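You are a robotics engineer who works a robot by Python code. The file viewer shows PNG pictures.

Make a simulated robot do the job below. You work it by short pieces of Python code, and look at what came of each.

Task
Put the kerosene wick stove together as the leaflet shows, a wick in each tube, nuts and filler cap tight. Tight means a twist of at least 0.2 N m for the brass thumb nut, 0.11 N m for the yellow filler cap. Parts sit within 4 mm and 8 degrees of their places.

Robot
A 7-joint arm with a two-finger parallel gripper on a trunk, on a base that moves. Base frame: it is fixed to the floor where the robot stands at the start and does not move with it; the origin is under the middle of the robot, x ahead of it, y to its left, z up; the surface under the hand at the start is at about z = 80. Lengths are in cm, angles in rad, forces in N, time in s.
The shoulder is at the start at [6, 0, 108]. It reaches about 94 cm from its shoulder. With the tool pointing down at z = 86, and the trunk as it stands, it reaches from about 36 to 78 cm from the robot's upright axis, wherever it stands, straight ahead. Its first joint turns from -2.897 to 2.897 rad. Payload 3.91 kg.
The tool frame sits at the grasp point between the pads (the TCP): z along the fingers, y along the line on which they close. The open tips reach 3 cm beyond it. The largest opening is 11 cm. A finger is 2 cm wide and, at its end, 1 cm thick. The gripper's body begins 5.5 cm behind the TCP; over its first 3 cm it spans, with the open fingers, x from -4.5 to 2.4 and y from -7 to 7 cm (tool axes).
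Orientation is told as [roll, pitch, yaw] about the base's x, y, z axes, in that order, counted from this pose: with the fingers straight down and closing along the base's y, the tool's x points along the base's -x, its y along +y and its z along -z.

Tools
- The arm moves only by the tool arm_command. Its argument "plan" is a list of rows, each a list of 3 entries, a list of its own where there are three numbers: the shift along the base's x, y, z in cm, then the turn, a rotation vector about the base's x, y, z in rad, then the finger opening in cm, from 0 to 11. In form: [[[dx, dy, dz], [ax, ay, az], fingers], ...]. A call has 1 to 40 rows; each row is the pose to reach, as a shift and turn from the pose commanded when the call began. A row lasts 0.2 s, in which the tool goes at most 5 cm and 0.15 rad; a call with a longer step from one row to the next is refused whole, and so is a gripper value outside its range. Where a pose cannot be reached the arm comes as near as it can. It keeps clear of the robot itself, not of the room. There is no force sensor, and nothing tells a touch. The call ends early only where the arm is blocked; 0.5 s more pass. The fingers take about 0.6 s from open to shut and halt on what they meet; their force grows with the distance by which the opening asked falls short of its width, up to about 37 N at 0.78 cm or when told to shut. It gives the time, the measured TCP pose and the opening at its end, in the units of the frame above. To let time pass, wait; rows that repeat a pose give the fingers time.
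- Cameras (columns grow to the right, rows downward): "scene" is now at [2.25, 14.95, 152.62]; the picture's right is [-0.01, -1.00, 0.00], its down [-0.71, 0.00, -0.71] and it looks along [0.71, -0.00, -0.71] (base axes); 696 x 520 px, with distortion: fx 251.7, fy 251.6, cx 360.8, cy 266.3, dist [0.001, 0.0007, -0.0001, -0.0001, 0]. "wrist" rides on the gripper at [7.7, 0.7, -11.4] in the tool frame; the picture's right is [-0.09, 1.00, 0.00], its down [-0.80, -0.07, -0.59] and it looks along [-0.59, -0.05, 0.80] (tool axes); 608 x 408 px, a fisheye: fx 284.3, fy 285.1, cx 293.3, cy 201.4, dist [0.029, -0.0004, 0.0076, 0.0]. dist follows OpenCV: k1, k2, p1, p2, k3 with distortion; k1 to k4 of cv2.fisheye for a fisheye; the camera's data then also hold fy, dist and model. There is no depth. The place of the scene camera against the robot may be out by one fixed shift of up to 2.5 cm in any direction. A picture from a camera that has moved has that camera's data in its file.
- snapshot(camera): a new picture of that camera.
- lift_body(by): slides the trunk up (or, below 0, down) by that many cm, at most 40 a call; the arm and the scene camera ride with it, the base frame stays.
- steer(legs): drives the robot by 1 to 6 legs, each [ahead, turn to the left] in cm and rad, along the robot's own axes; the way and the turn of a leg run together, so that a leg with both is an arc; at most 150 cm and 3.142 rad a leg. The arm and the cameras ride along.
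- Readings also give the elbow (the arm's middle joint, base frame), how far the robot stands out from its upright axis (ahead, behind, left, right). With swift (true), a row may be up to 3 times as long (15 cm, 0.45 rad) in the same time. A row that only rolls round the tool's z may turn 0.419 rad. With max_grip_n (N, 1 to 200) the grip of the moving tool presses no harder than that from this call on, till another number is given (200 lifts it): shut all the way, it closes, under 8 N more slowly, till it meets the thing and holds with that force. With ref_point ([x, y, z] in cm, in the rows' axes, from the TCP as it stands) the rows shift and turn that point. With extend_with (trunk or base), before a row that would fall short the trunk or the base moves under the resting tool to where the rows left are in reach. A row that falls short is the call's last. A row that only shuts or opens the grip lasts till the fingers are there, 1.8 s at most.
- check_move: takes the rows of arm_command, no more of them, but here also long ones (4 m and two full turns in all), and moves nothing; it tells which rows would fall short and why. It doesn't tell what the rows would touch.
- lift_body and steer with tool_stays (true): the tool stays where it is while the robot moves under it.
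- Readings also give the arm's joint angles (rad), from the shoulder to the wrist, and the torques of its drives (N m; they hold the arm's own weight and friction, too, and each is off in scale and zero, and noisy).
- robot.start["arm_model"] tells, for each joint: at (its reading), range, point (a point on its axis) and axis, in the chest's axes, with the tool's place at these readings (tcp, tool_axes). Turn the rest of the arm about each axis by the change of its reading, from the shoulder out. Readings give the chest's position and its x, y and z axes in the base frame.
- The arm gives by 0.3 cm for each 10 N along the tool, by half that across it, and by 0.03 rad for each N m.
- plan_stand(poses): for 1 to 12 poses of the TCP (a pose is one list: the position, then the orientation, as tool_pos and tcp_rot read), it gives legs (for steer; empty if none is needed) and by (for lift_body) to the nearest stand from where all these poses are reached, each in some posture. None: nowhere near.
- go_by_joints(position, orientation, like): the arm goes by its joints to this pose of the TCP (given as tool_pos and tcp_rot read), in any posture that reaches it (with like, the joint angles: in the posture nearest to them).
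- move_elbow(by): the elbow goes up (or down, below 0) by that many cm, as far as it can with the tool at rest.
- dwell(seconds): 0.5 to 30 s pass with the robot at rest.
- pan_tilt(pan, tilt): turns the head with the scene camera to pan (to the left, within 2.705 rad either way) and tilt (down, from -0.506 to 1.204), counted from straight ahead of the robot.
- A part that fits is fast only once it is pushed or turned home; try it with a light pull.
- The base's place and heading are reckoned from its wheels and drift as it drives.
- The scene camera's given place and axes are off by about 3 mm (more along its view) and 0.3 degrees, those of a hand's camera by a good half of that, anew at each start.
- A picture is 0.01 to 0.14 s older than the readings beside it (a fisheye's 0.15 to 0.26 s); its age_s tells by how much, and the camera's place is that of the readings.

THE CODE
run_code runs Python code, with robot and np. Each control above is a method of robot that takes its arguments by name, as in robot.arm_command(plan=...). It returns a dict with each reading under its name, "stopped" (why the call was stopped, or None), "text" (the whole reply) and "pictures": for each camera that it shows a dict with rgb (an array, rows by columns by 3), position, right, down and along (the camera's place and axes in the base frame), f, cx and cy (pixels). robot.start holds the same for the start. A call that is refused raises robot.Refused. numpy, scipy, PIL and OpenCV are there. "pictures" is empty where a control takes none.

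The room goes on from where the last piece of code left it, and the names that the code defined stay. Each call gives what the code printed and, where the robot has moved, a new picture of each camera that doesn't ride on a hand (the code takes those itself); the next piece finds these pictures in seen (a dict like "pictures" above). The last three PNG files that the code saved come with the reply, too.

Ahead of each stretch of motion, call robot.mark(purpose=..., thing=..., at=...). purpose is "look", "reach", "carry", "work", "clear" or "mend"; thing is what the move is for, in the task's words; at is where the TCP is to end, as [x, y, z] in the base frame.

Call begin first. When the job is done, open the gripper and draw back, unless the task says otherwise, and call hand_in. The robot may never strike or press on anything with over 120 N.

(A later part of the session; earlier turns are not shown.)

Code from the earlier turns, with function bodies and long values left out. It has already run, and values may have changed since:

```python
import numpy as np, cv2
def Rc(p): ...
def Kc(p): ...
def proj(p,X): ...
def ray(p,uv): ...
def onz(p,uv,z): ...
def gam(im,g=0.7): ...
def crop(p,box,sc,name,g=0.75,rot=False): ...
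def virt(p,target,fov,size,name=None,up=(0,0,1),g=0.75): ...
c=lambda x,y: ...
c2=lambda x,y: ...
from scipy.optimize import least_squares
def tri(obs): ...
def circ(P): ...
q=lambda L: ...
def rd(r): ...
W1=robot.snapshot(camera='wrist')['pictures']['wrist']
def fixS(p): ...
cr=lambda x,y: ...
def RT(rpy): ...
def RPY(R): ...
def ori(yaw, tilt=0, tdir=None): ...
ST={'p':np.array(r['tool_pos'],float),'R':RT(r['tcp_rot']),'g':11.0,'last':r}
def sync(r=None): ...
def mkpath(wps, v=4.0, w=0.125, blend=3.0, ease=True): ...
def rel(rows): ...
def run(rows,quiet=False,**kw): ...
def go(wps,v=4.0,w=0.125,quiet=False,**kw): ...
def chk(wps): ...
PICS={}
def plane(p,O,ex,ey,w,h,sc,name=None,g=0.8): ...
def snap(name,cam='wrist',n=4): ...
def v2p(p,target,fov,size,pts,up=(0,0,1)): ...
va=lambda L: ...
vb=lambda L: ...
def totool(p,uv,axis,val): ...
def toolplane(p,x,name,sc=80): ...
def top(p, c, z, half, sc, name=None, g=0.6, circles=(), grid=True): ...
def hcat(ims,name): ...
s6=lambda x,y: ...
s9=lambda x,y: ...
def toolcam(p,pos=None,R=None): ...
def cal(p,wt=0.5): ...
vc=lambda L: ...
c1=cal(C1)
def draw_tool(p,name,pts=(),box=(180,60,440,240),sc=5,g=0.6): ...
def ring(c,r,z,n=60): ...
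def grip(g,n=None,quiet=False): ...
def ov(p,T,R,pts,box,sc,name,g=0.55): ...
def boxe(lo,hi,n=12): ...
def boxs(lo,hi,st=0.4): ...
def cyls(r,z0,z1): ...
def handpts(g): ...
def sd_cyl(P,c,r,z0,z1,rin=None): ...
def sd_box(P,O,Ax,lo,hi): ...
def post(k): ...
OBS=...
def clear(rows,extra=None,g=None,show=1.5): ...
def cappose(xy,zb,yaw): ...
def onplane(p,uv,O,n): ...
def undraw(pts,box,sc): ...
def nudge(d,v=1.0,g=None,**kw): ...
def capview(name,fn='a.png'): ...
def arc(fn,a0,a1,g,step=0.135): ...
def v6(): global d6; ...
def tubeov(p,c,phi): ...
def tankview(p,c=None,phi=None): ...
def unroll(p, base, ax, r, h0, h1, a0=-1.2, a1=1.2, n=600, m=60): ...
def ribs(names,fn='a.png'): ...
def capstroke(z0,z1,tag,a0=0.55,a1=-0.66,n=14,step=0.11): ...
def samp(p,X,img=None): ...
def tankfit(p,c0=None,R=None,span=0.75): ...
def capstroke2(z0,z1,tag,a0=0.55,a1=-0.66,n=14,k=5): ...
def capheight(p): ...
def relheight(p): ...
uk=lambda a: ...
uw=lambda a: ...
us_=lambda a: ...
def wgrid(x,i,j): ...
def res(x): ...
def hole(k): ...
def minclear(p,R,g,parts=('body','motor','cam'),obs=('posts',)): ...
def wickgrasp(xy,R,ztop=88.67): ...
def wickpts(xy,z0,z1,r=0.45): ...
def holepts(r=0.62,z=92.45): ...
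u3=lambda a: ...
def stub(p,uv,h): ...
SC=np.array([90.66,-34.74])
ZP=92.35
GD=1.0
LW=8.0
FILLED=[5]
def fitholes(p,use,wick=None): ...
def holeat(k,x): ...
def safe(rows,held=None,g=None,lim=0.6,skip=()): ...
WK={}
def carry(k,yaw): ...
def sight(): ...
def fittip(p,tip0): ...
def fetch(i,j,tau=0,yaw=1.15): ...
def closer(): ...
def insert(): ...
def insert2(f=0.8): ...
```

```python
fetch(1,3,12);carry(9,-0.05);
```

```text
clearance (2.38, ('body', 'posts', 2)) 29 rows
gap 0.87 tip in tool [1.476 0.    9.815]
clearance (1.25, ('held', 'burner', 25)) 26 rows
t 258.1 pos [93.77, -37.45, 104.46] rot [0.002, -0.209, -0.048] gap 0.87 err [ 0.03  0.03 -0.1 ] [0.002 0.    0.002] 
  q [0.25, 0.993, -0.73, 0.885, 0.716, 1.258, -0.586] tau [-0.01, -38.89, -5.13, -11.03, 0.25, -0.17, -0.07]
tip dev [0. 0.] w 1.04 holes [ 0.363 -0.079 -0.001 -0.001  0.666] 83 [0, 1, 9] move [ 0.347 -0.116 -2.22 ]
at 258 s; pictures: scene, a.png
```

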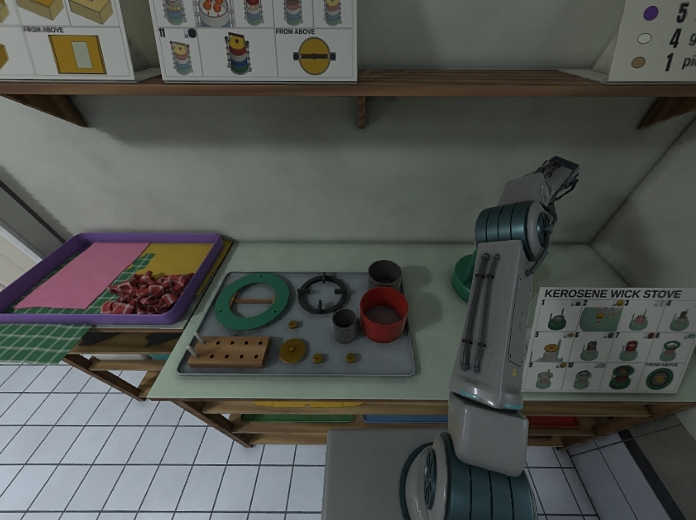

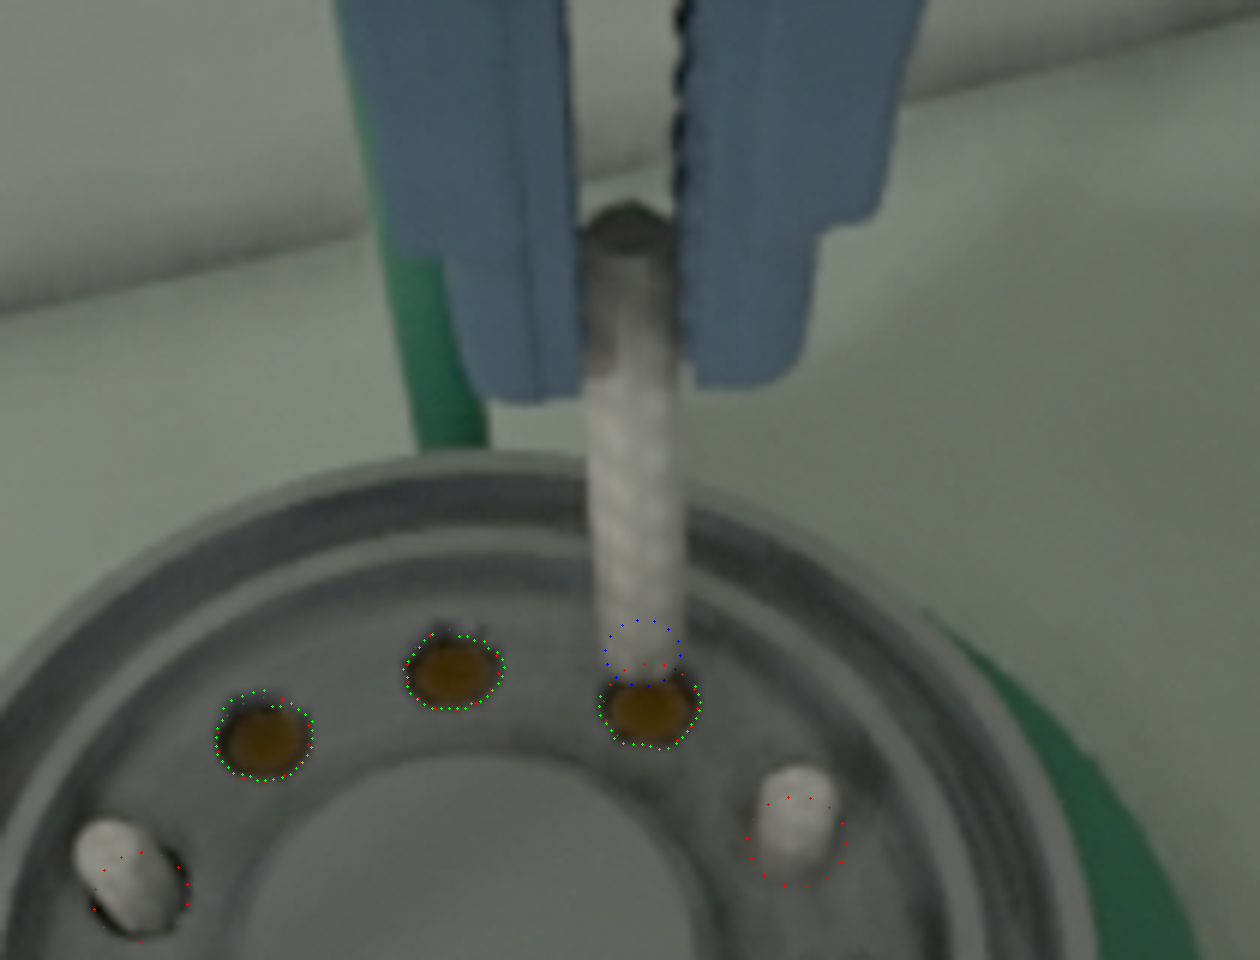

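```python
closer()
if np.linalg.norm(WK['d'][:2])<0.2: insert2(0.7)
```

```text
t 259.0 pos [93.96, -37.6, 103.15] rot [0.001, -0.209, -0.045] gap 0.87 err [ 0.05 -0.06 -0.09] [0.001 0.    0.005] 
  q [0.248, 1.007, -0.721, 0.895, 0.721, 1.232, -0.592] tau [0.27, -38.28, -5.46, -10.49, 0.11, -0.18, -0.06]
tip dev [-0.019  0.012] w 1.02 holes [-0.001 -0.051 -0.007 -0.001  0.663] 82 [0, 1, 9] move [-0.217 -0.024 -0.906]
move [-0.236 -0.012 -0.906]
at 259 s; pictures: scene, a.png
```

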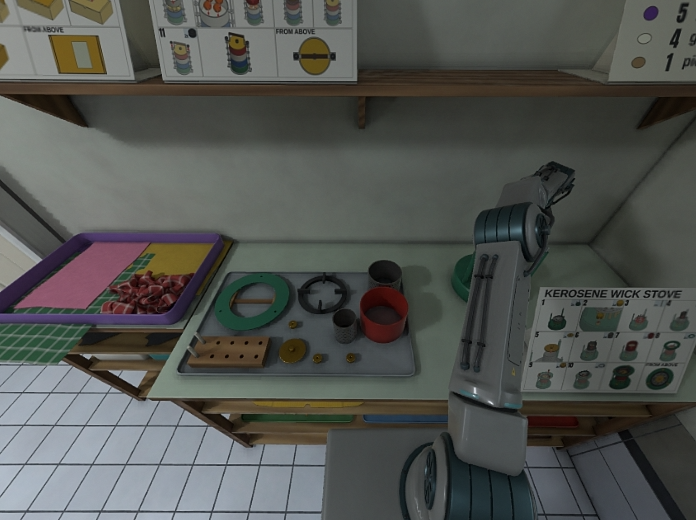

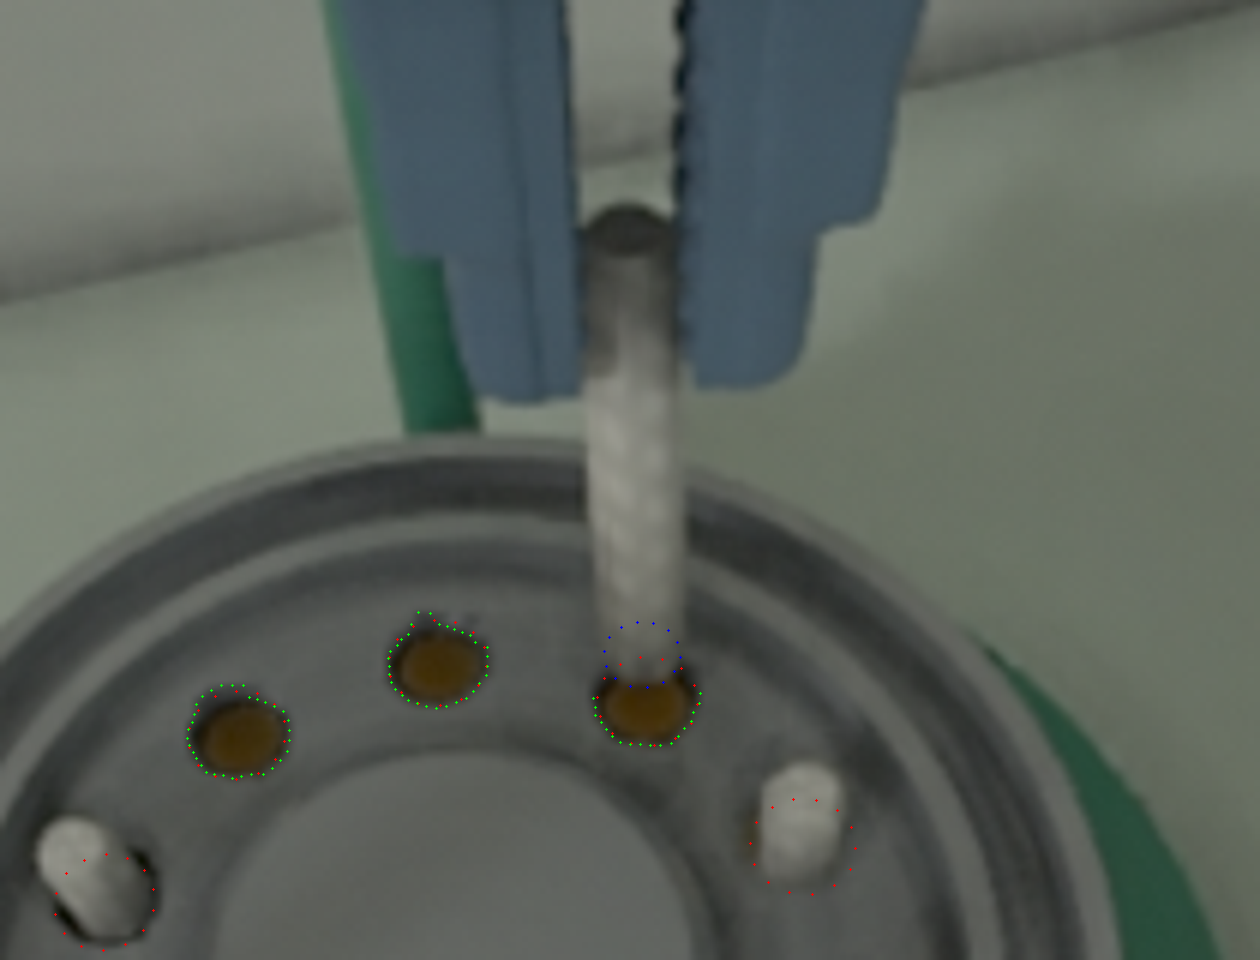

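```python
insert2(0.85)
```

```text
t 260.9 pos [93.79, -37.62, 96.83] rot [0.002, -0.213, -0.046] gap 0.87 err [ 0.08 -0.07  0.12] [ 0.002 -0.004  0.004] 
  q [0.227, 1.059, -0.712, 0.997, 0.775, 1.103, -0.653] tau [0.44, -32.96, -4.77, -6.03, -0.21, 0.55, -0.08]
t 261.4 pos [93.74, -37.51, 96.66] rot [-0.001, -0.206, -0.045] gap 1.68 err [ 0.03  0.04 -0.05] [-0.001  0.003  0.005] 
  q [0.225, 1.063, -0.714, 0.997, 0.771, 1.107, -0.649] tau [0.46, -38.45, -6.13, -10.92, 0.06, -0.08, -0.04]
at 261 s; pictures: scene, b.png
```

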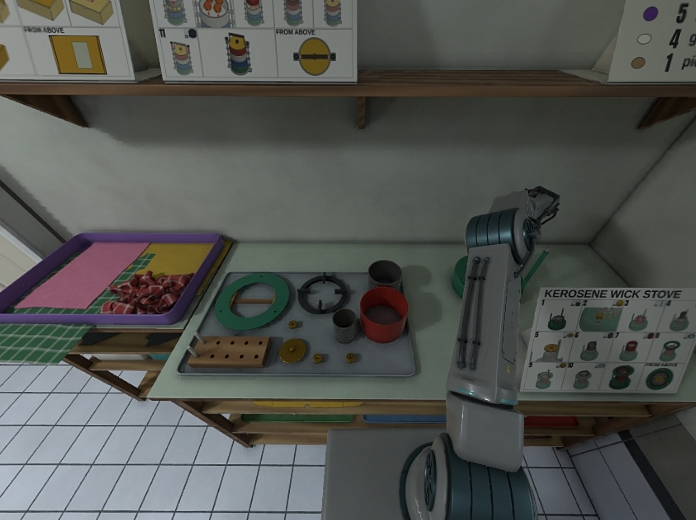

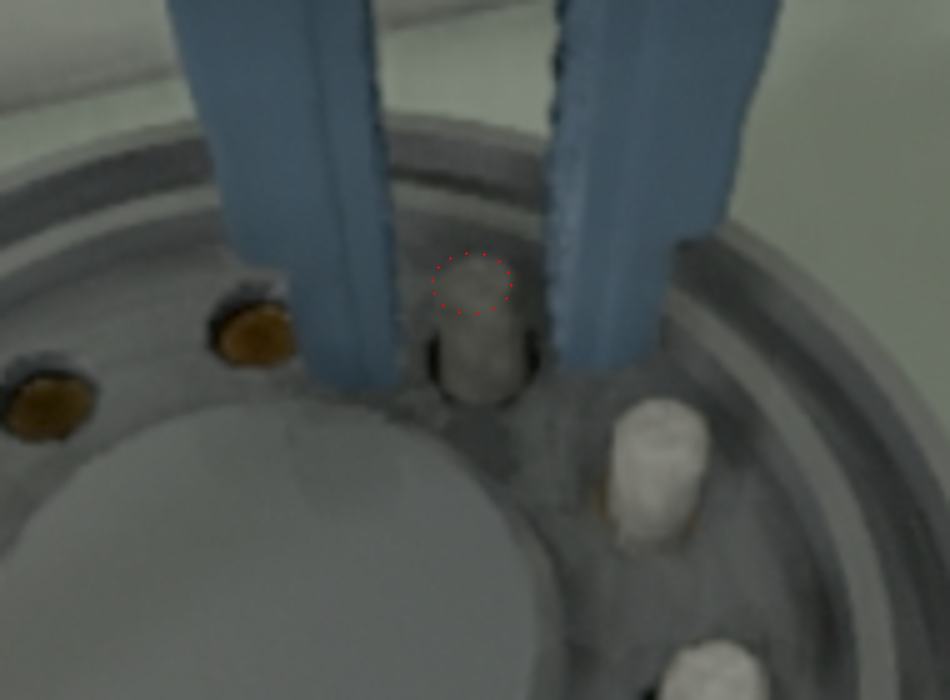

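```python
def carry(k,yaw):
    tau=np.radians(WK['tau']);R=ori(yaw,tau);hov=np.r_[hole(k),ZP+2.0]-R@WK['tip'];p0=ST['p'];y0=RPY(ST['R'])[2]
    via=np.r_[78.5,-29.5,96]-ori(yaw*0.6,tau)@WK['tip']
    rows=mkpath([(p0+[0,0,4.6],ST['R']),(np.r_[p0[:2]+[5,-11],hov[2]-1],ori(y0-0.2,tau)),(via,ori(yaw*0.6,tau)),(hov+[0,0,1.6],R),(hov,R)],v=[2.5,4.2,4.6,3.2,0.7])
    held=np.concatenate([ring((0,0),0.5,0,12)+WK['tip']+WK['ax']*h_ for h_ in np.arange(0,8,1.)]);WK['held']=held
    safe(rows[2:],held,1.0)
    robot.mark(purpose='carry',thing='wick',at=[float(x) for x in hov-[0,0,8.0]])
    run(rows);WK['k']=k;return sight()
fetch(0,4,12);carry(1,0.05);
```

```text
clearance (3.18, ('finger', 'tubes', 0)) 30 rows
gap 0.89 tip in tool [1.554 0.    9.864]
clearance (0.95, ('held', 'burner', 28)) 29 rows
t 275.4 pos [93.91, -32.3, 104.28] rot [0.0, -0.206, 0.049] gap 0.86 err [ 0.01 -0.17 -0.04] [-0.     0.003 -0.001] 
  q [0.133, 0.958, -0.763, 0.984, 0.737, 1.227, -0.649] tau [0.41, -37.06, -5.78, -10.37, 0.17, -0.22, -0.06]
tip dev [ 0.08  -0.021] w 1.0 holes [-0.039 -0.008 -0.003 -0.     0.662] 56 [0, 1] move [-0.081  0.077 -2.071]
at 275 s; pictures: scene, a.png
```

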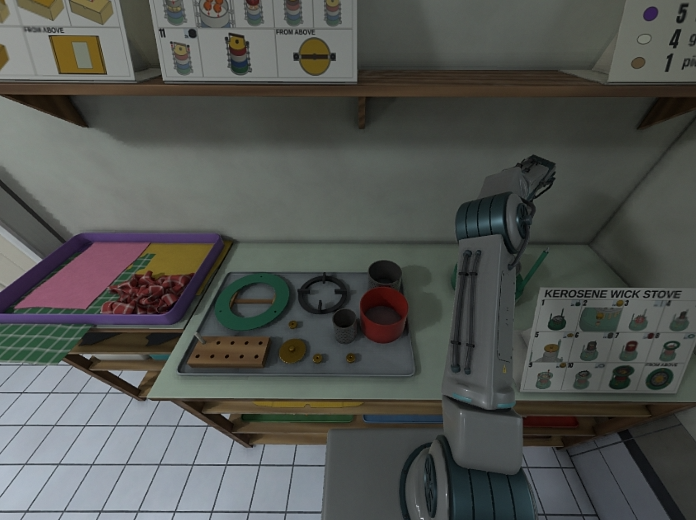

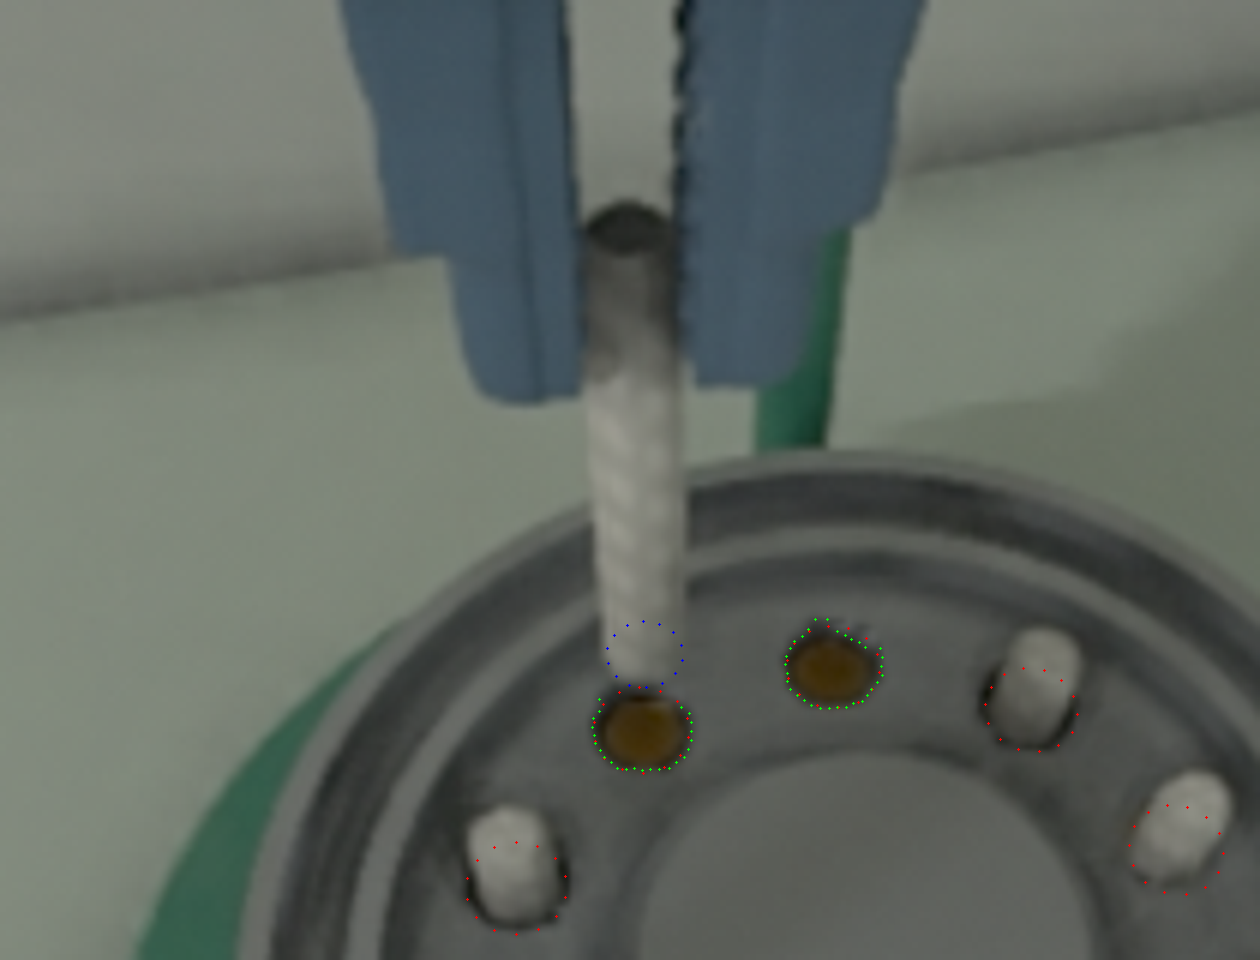

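```python
insert2(0.75)
```

```text
t 277.7 pos [93.93, -32.19, 96.91] rot [-0.001, -0.211, 0.05] gap 0.86 err [ 0.06 -0.11  0.28] [-0.001 -0.002 -0.   ] 
  q [0.117, 1.028, -0.74, 1.089, 0.798, 1.079, -0.714] tau [0.65, -32.62, -4.79, -7.74, -0.1, 0.56, -0.05]
t 278.1 pos [93.82, -32.18, 96.72] rot [-0.001, -0.211, 0.05] gap 1.66 err [-0.05 -0.1   0.09] [-0.001 -0.002 -0.   ] 
  q [0.117, 1.026, -0.737, 1.094, 0.799, 1.075, -0.717] tau [0.23, -37.64, -6.54, -10.88, 0.06, -0.1, -0.02]
at 278 s; pictures: scene, b.png
```

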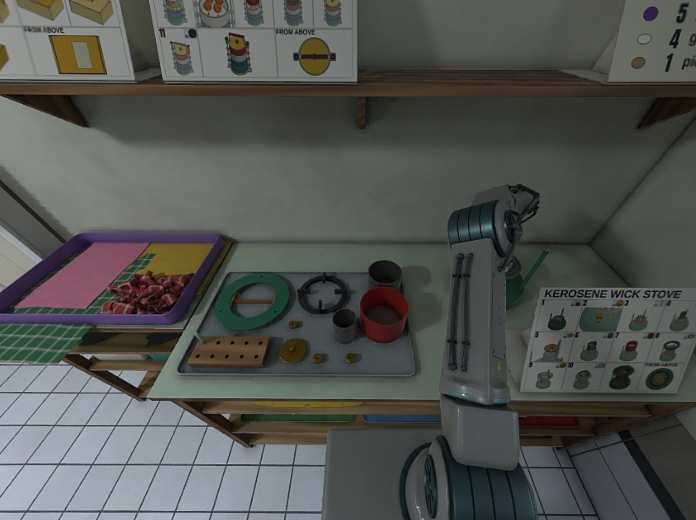

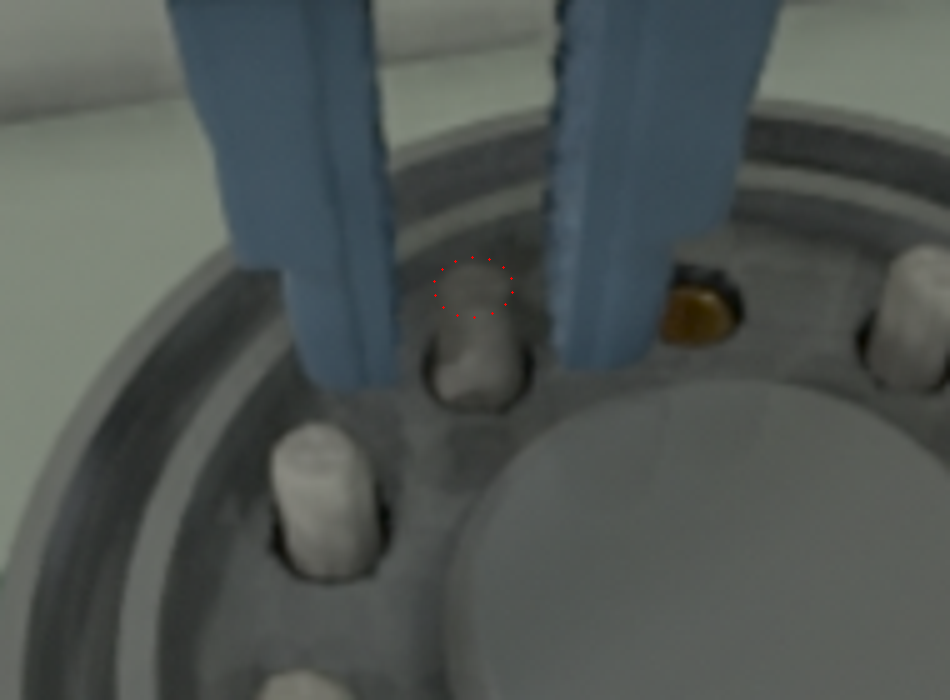

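```python
fetch(1,4,12);carry(0,-0.02);
```

```text
clearance (1.76, ('body', 'posts', 3)) 30 rows
gap 0.88 tip in tool [1.44  0.    9.838]
clearance (0.95, ('held', 'burner', 28)) 29 rows
t 292.8 pos [94.8, -34.83, 104.23] rot [-0.001, -0.208, -0.021] gap 0.88 err [ 0.18 -0.02 -0.04] [-0.001  0.001 -0.001] 
  q [0.183, 1.021, -0.81, 0.883, 0.787, 1.274, -0.595] tau [0.54, -37.67, -6.56, -10.41, 0.17, -0.06, -0.07]
tip dev [0.021 0.008] w 1.02 holes [ 0.107 -0.027  0.001  0.     0.667] 23 [0] move [-0.022  0.032 -2.015]
at 293 s; pictures: scene, a.png
```

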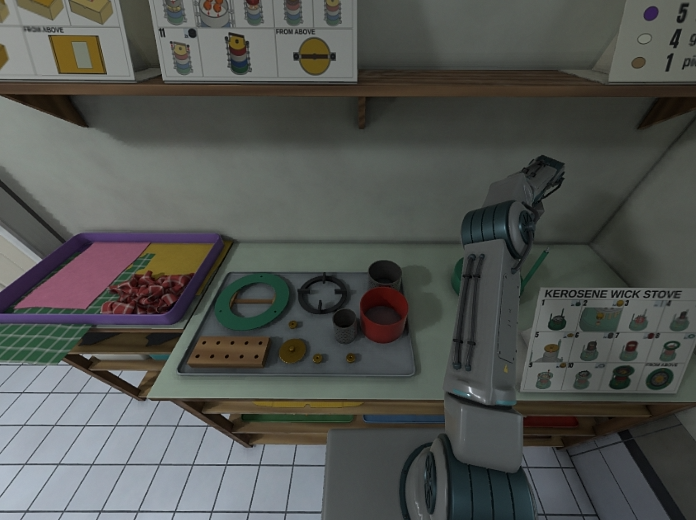

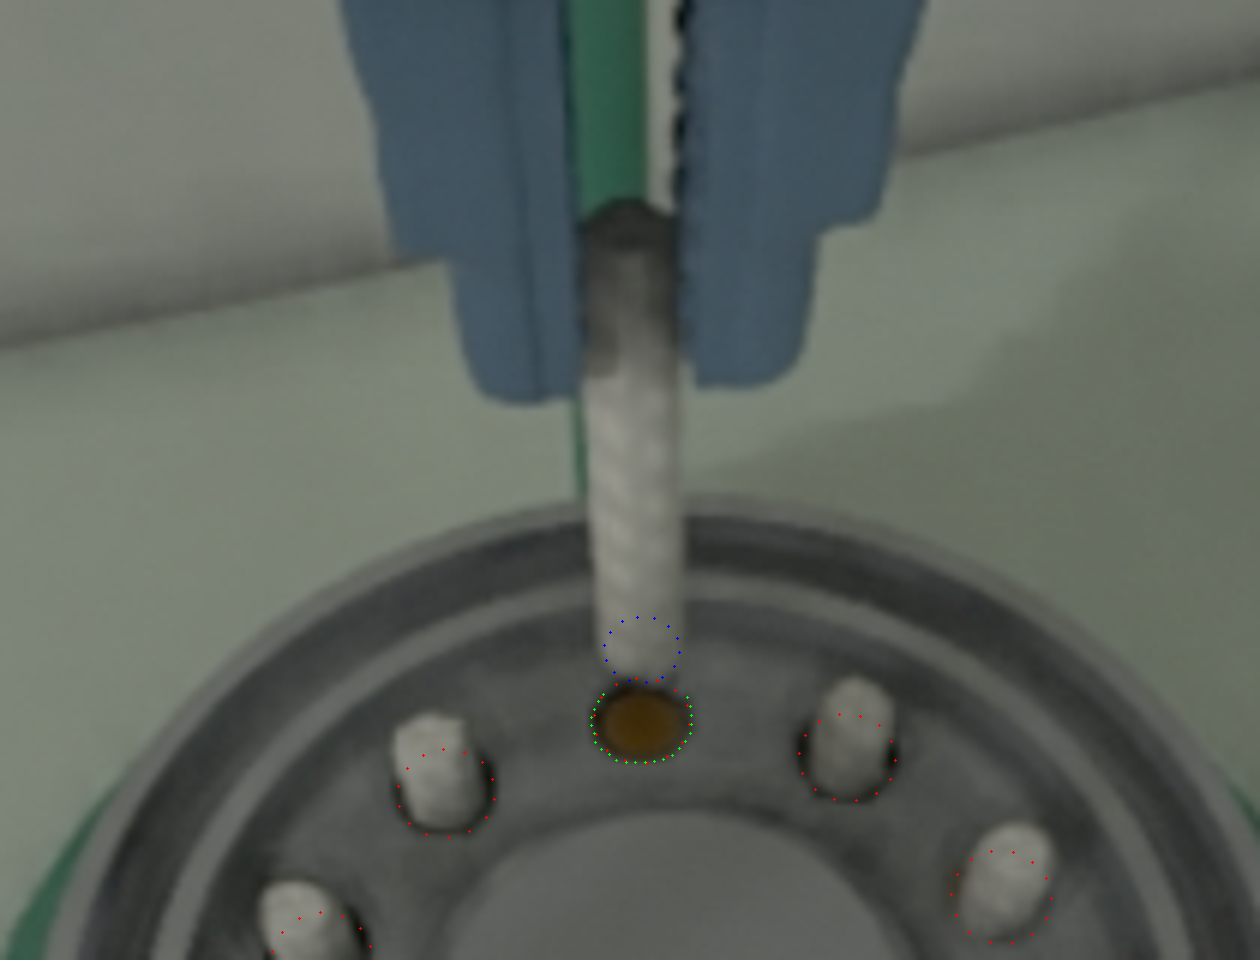

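```python
WK['dtop']=WK['dtop']+[0.2,0,0];insert2(0.75)
w1=cal(W1)
ti=[cr(*a) for a in [(434,558),(465,570),(479,597),(468,628),(437,643),(402,632),(388,602),(402,572)]]
crop(W1,(340,55,440,145),12,'a.png',rot=True,g=0.6)
crop(PICS['C1'],(0,70,120,220),8,'c.png',rot=True,g=0.6)
```

```text
t 294.9 pos [94.7, -34.88, 96.66] rot [-0.002, -0.211, -0.023] gap 0.88 err [ 0.01 -0.1   0.02] [-0.002 -0.002 -0.003] 
  q [0.171, 1.075, -0.754, 0.995, 0.81, 1.115, -0.648] tau [-0.49, -37.67, -5.38, -8.04, 0.05, 0.67, -0.01]
t 295.5 pos [94.65, -34.67, 96.54] rot [-0.002, -0.213, -0.023] gap 1.65 err [-0.04  0.11 -0.1 ] [-0.002 -0.004 -0.003] 
  q [0.166, 1.072, -0.754, 1.005, 0.81, 1.108, -0.651] tau [0.71, -37.89, -6.73, -10.73, 0.08, -0.08, -0.01]
at 296 s; pictures: scene, b.png, a.png, c.png
```

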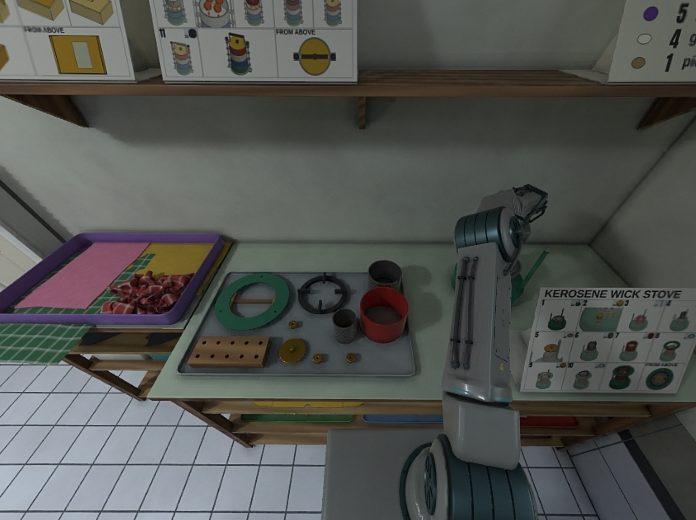

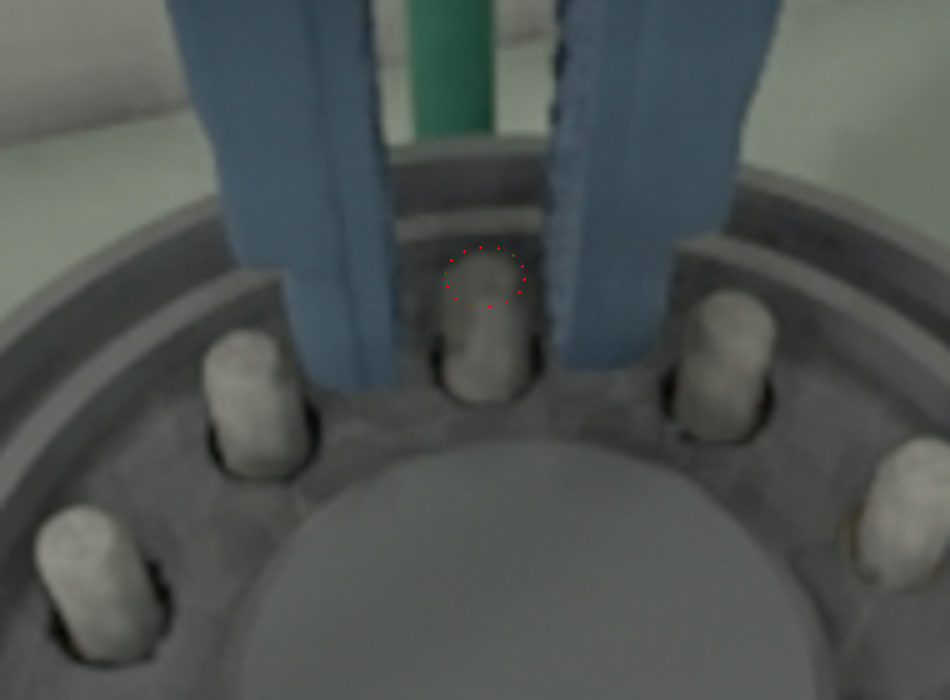

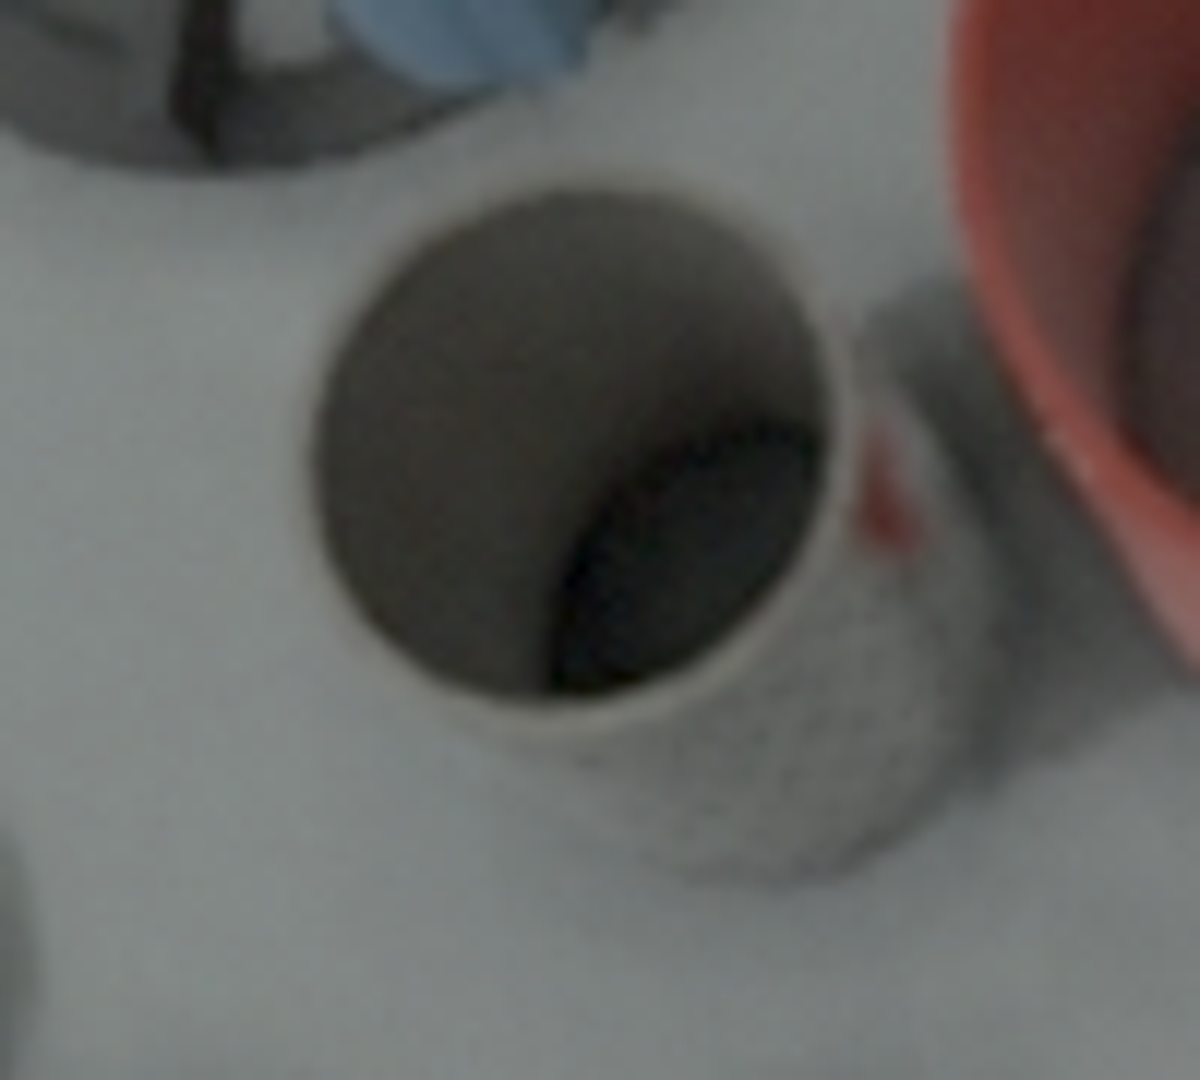

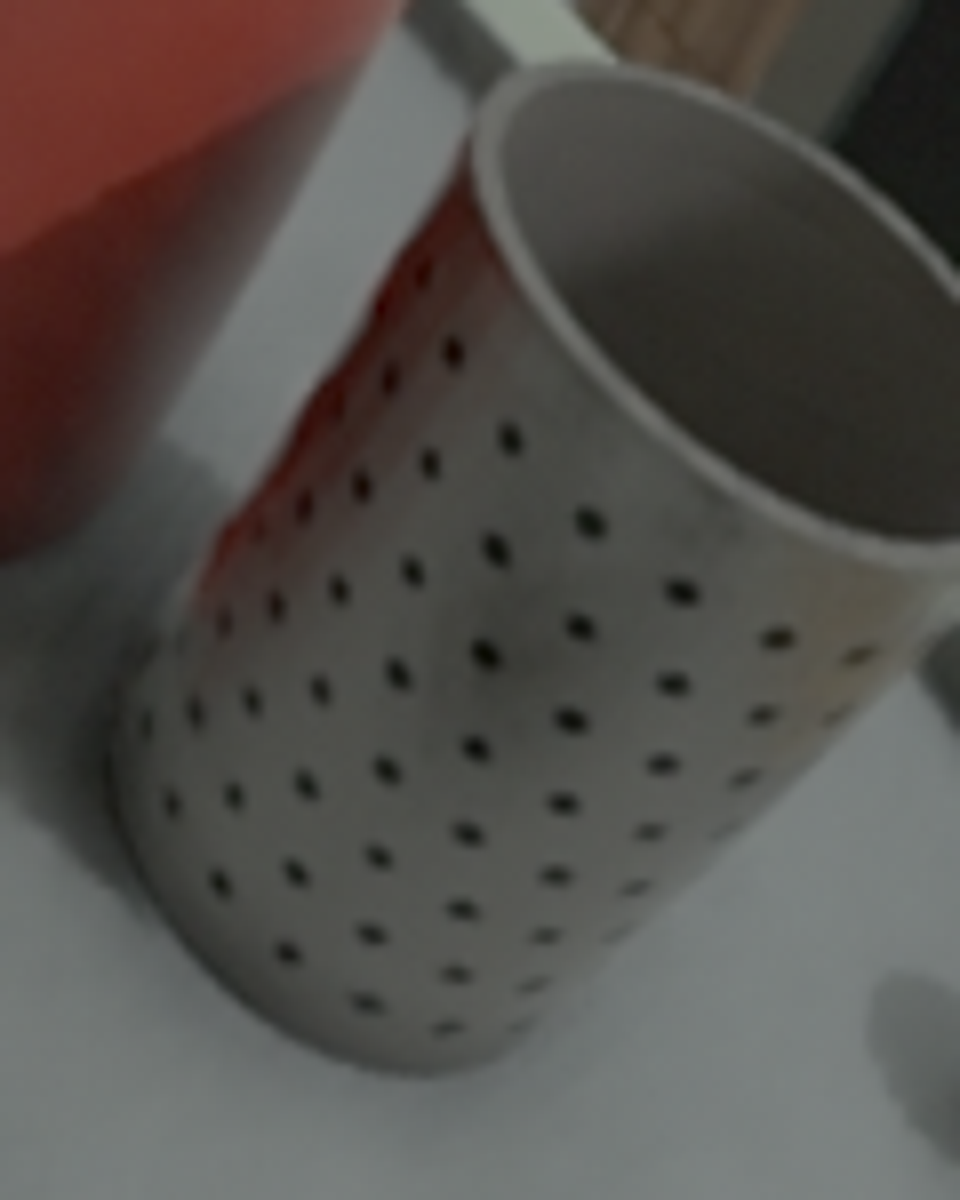

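```python
def fitrim(obs,x0):
    def res(x): return np.concatenate([np.hypot(*(onz(p,uv,x[2])[:,:2]-x[:2]).T)-x[3] for p,uv in obs])
    f=least_squares(res,x0);return f.x,np.abs(f.fun).max()
uA=undraw([(590,188),(720,222),(812,335),(828,450),(775,592),(660,680),(545,703),(400,650),(318,520),(330,385),(440,245)],(340,55,440,145),12)
uC=undraw([(560,80),(505,125),(505,205),(570,320),(680,440),(800,520),(910,542),(680,100),(810,168),(920,270)],(0,70,120,220),8)
print('inner edge',fitrim([(w1,uA),(c1,uC)],[61.7,11.7,89.6,3]))
uC2=undraw([(540,62),(480,110),(480,205),(550,330),(665,455),(790,540),(910,567),(690,85),(825,155),(935,255)],(0,70,120,220),8)
x=fitrim([(w1,uA),(c1,uC)],[61.7,11.7,89.6,3])[0];print('outer',circ(onz(c1,uC2,x[2]))[:2])
ub=undraw([(110,760),(130,860),(200,965),(300,1045),(420,1078),(500,1058)],(0,70,120,220),8)
print('bottom',np.hypot(*(onz(c1,ub,80.35)[:,:2]-x[:2]).T))
hcat([top(cal(PICS[n]),SC,93.25,8.5,50,circles=[(*SC,2.8),(*SC,7.8),(*SC,6.2)]) for n in ('H6','H4')],'a.png')
hcat([top(cal(PICS[n]),SC,92.35,8.5,50,circles=[(*SC,3.05),(*SC,5.85),(*SC,7.3)]) for n in ('H6','H4')],'b.png')
```

```text
inner edge (array([61.123, 12.008, 89.338,  3.165]), np.float64(0.10490420935440703))
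outer (array([61.023, 12.016]), np.float64(3.588565836060726))
bottom [3.374 3.44  3.443 3.5   3.552 3.58 ]
at 296 s; pictures: a.png, b.png
```

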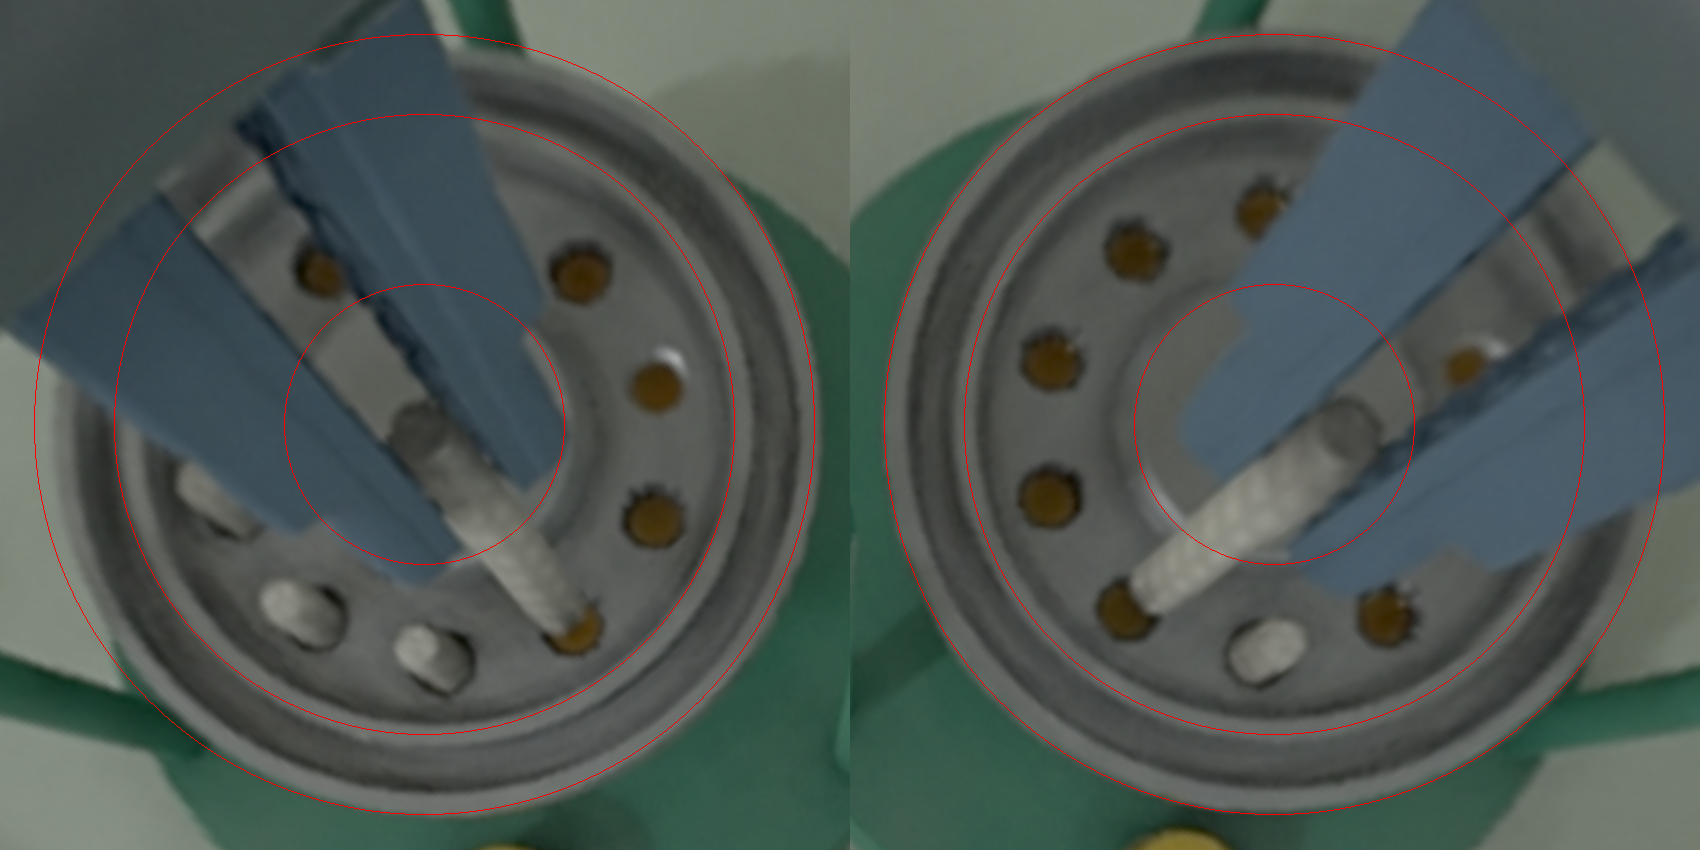

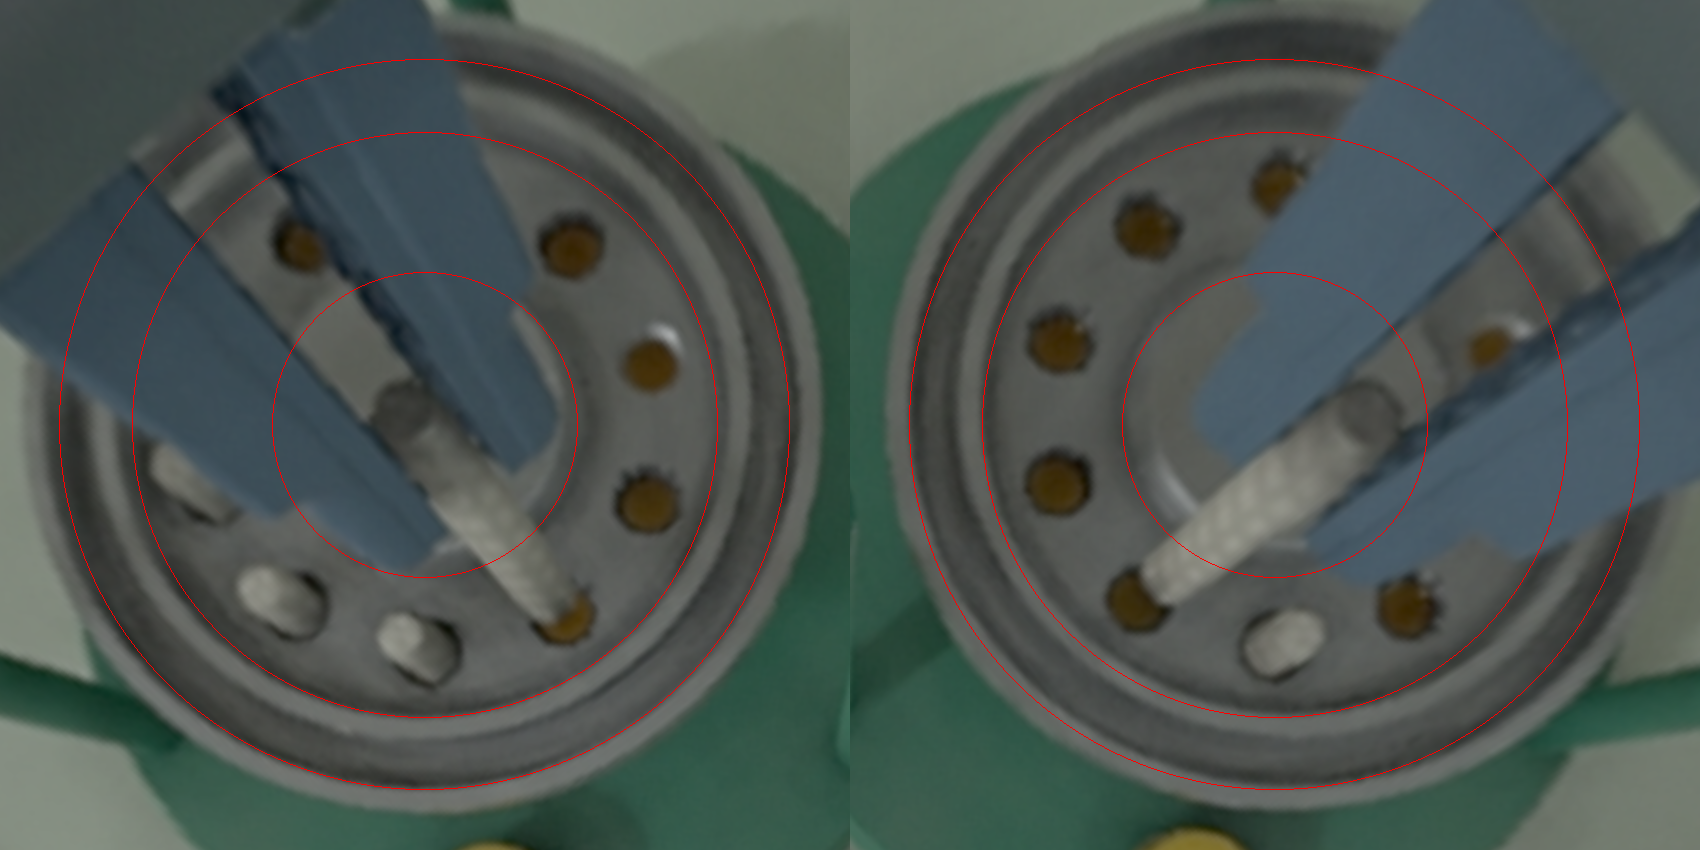

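```python
IS=np.array([61.1,12.0]);OBS['isleeve']=lambda P:sd_cyl(P,IS,3.5,80,89.4,3.2)
OBS['wicks']=lambda P:np.min([sd_cyl(P,hole(k),0.55,92,94.05) for k in range(10)],0)
Ri=ori(-0.65);pgi=np.r_[IS,89.35-2.5+3]
rows=mkpath([(np.r_[ST['p'][:2],101.6],ST['R'],1.7),([78,-31,103],ori(-0.15,0.08),3.5),(pgi+[3,-6,9],ori(-0.6),8.4),(pgi+[0,0,4.5],Ri,8.4),(pgi,Ri,8.4)],v=[2.5,4,4.6,3,1.8])
safe(rows[1:],lim=0.5)
robot.mark(purpose='reach',thing='inner perforated sleeve',at=[float(x) for x in pgi])
run(rows)
M1=snap('M1');m1=cal(M1)
draw_tool(m1,'a.png',[(ring(IS,3.5,89.35),'red'),(ring(IS,3.2,89.35),'red'),(ring(IS,3.5,80.35),'red')],box=(170,40,430,240),sc=6)
crop(M1,(0,0,608,408),2,'w.png',rot=True,g=0.6)
```

```text
clearance (0.7, ('finger', 'isleeve', 20)) 21 rows
t 300.6 pos [61.02, 11.94, 89.84] rot [-0.002, 0.0, -0.647] gap 8.34 err [-0.08 -0.06 -0.01] [-0.002  0.001  0.003] 
  q [-1.208, 0.792, -0.956, 2.068, 0.942, 0.801, 0.496] tau [0.15, -25.7, -7.5, -6.74, 0.01, -0.02, 0.0]
at 301 s; pictures: scene, a.png, w.png
```

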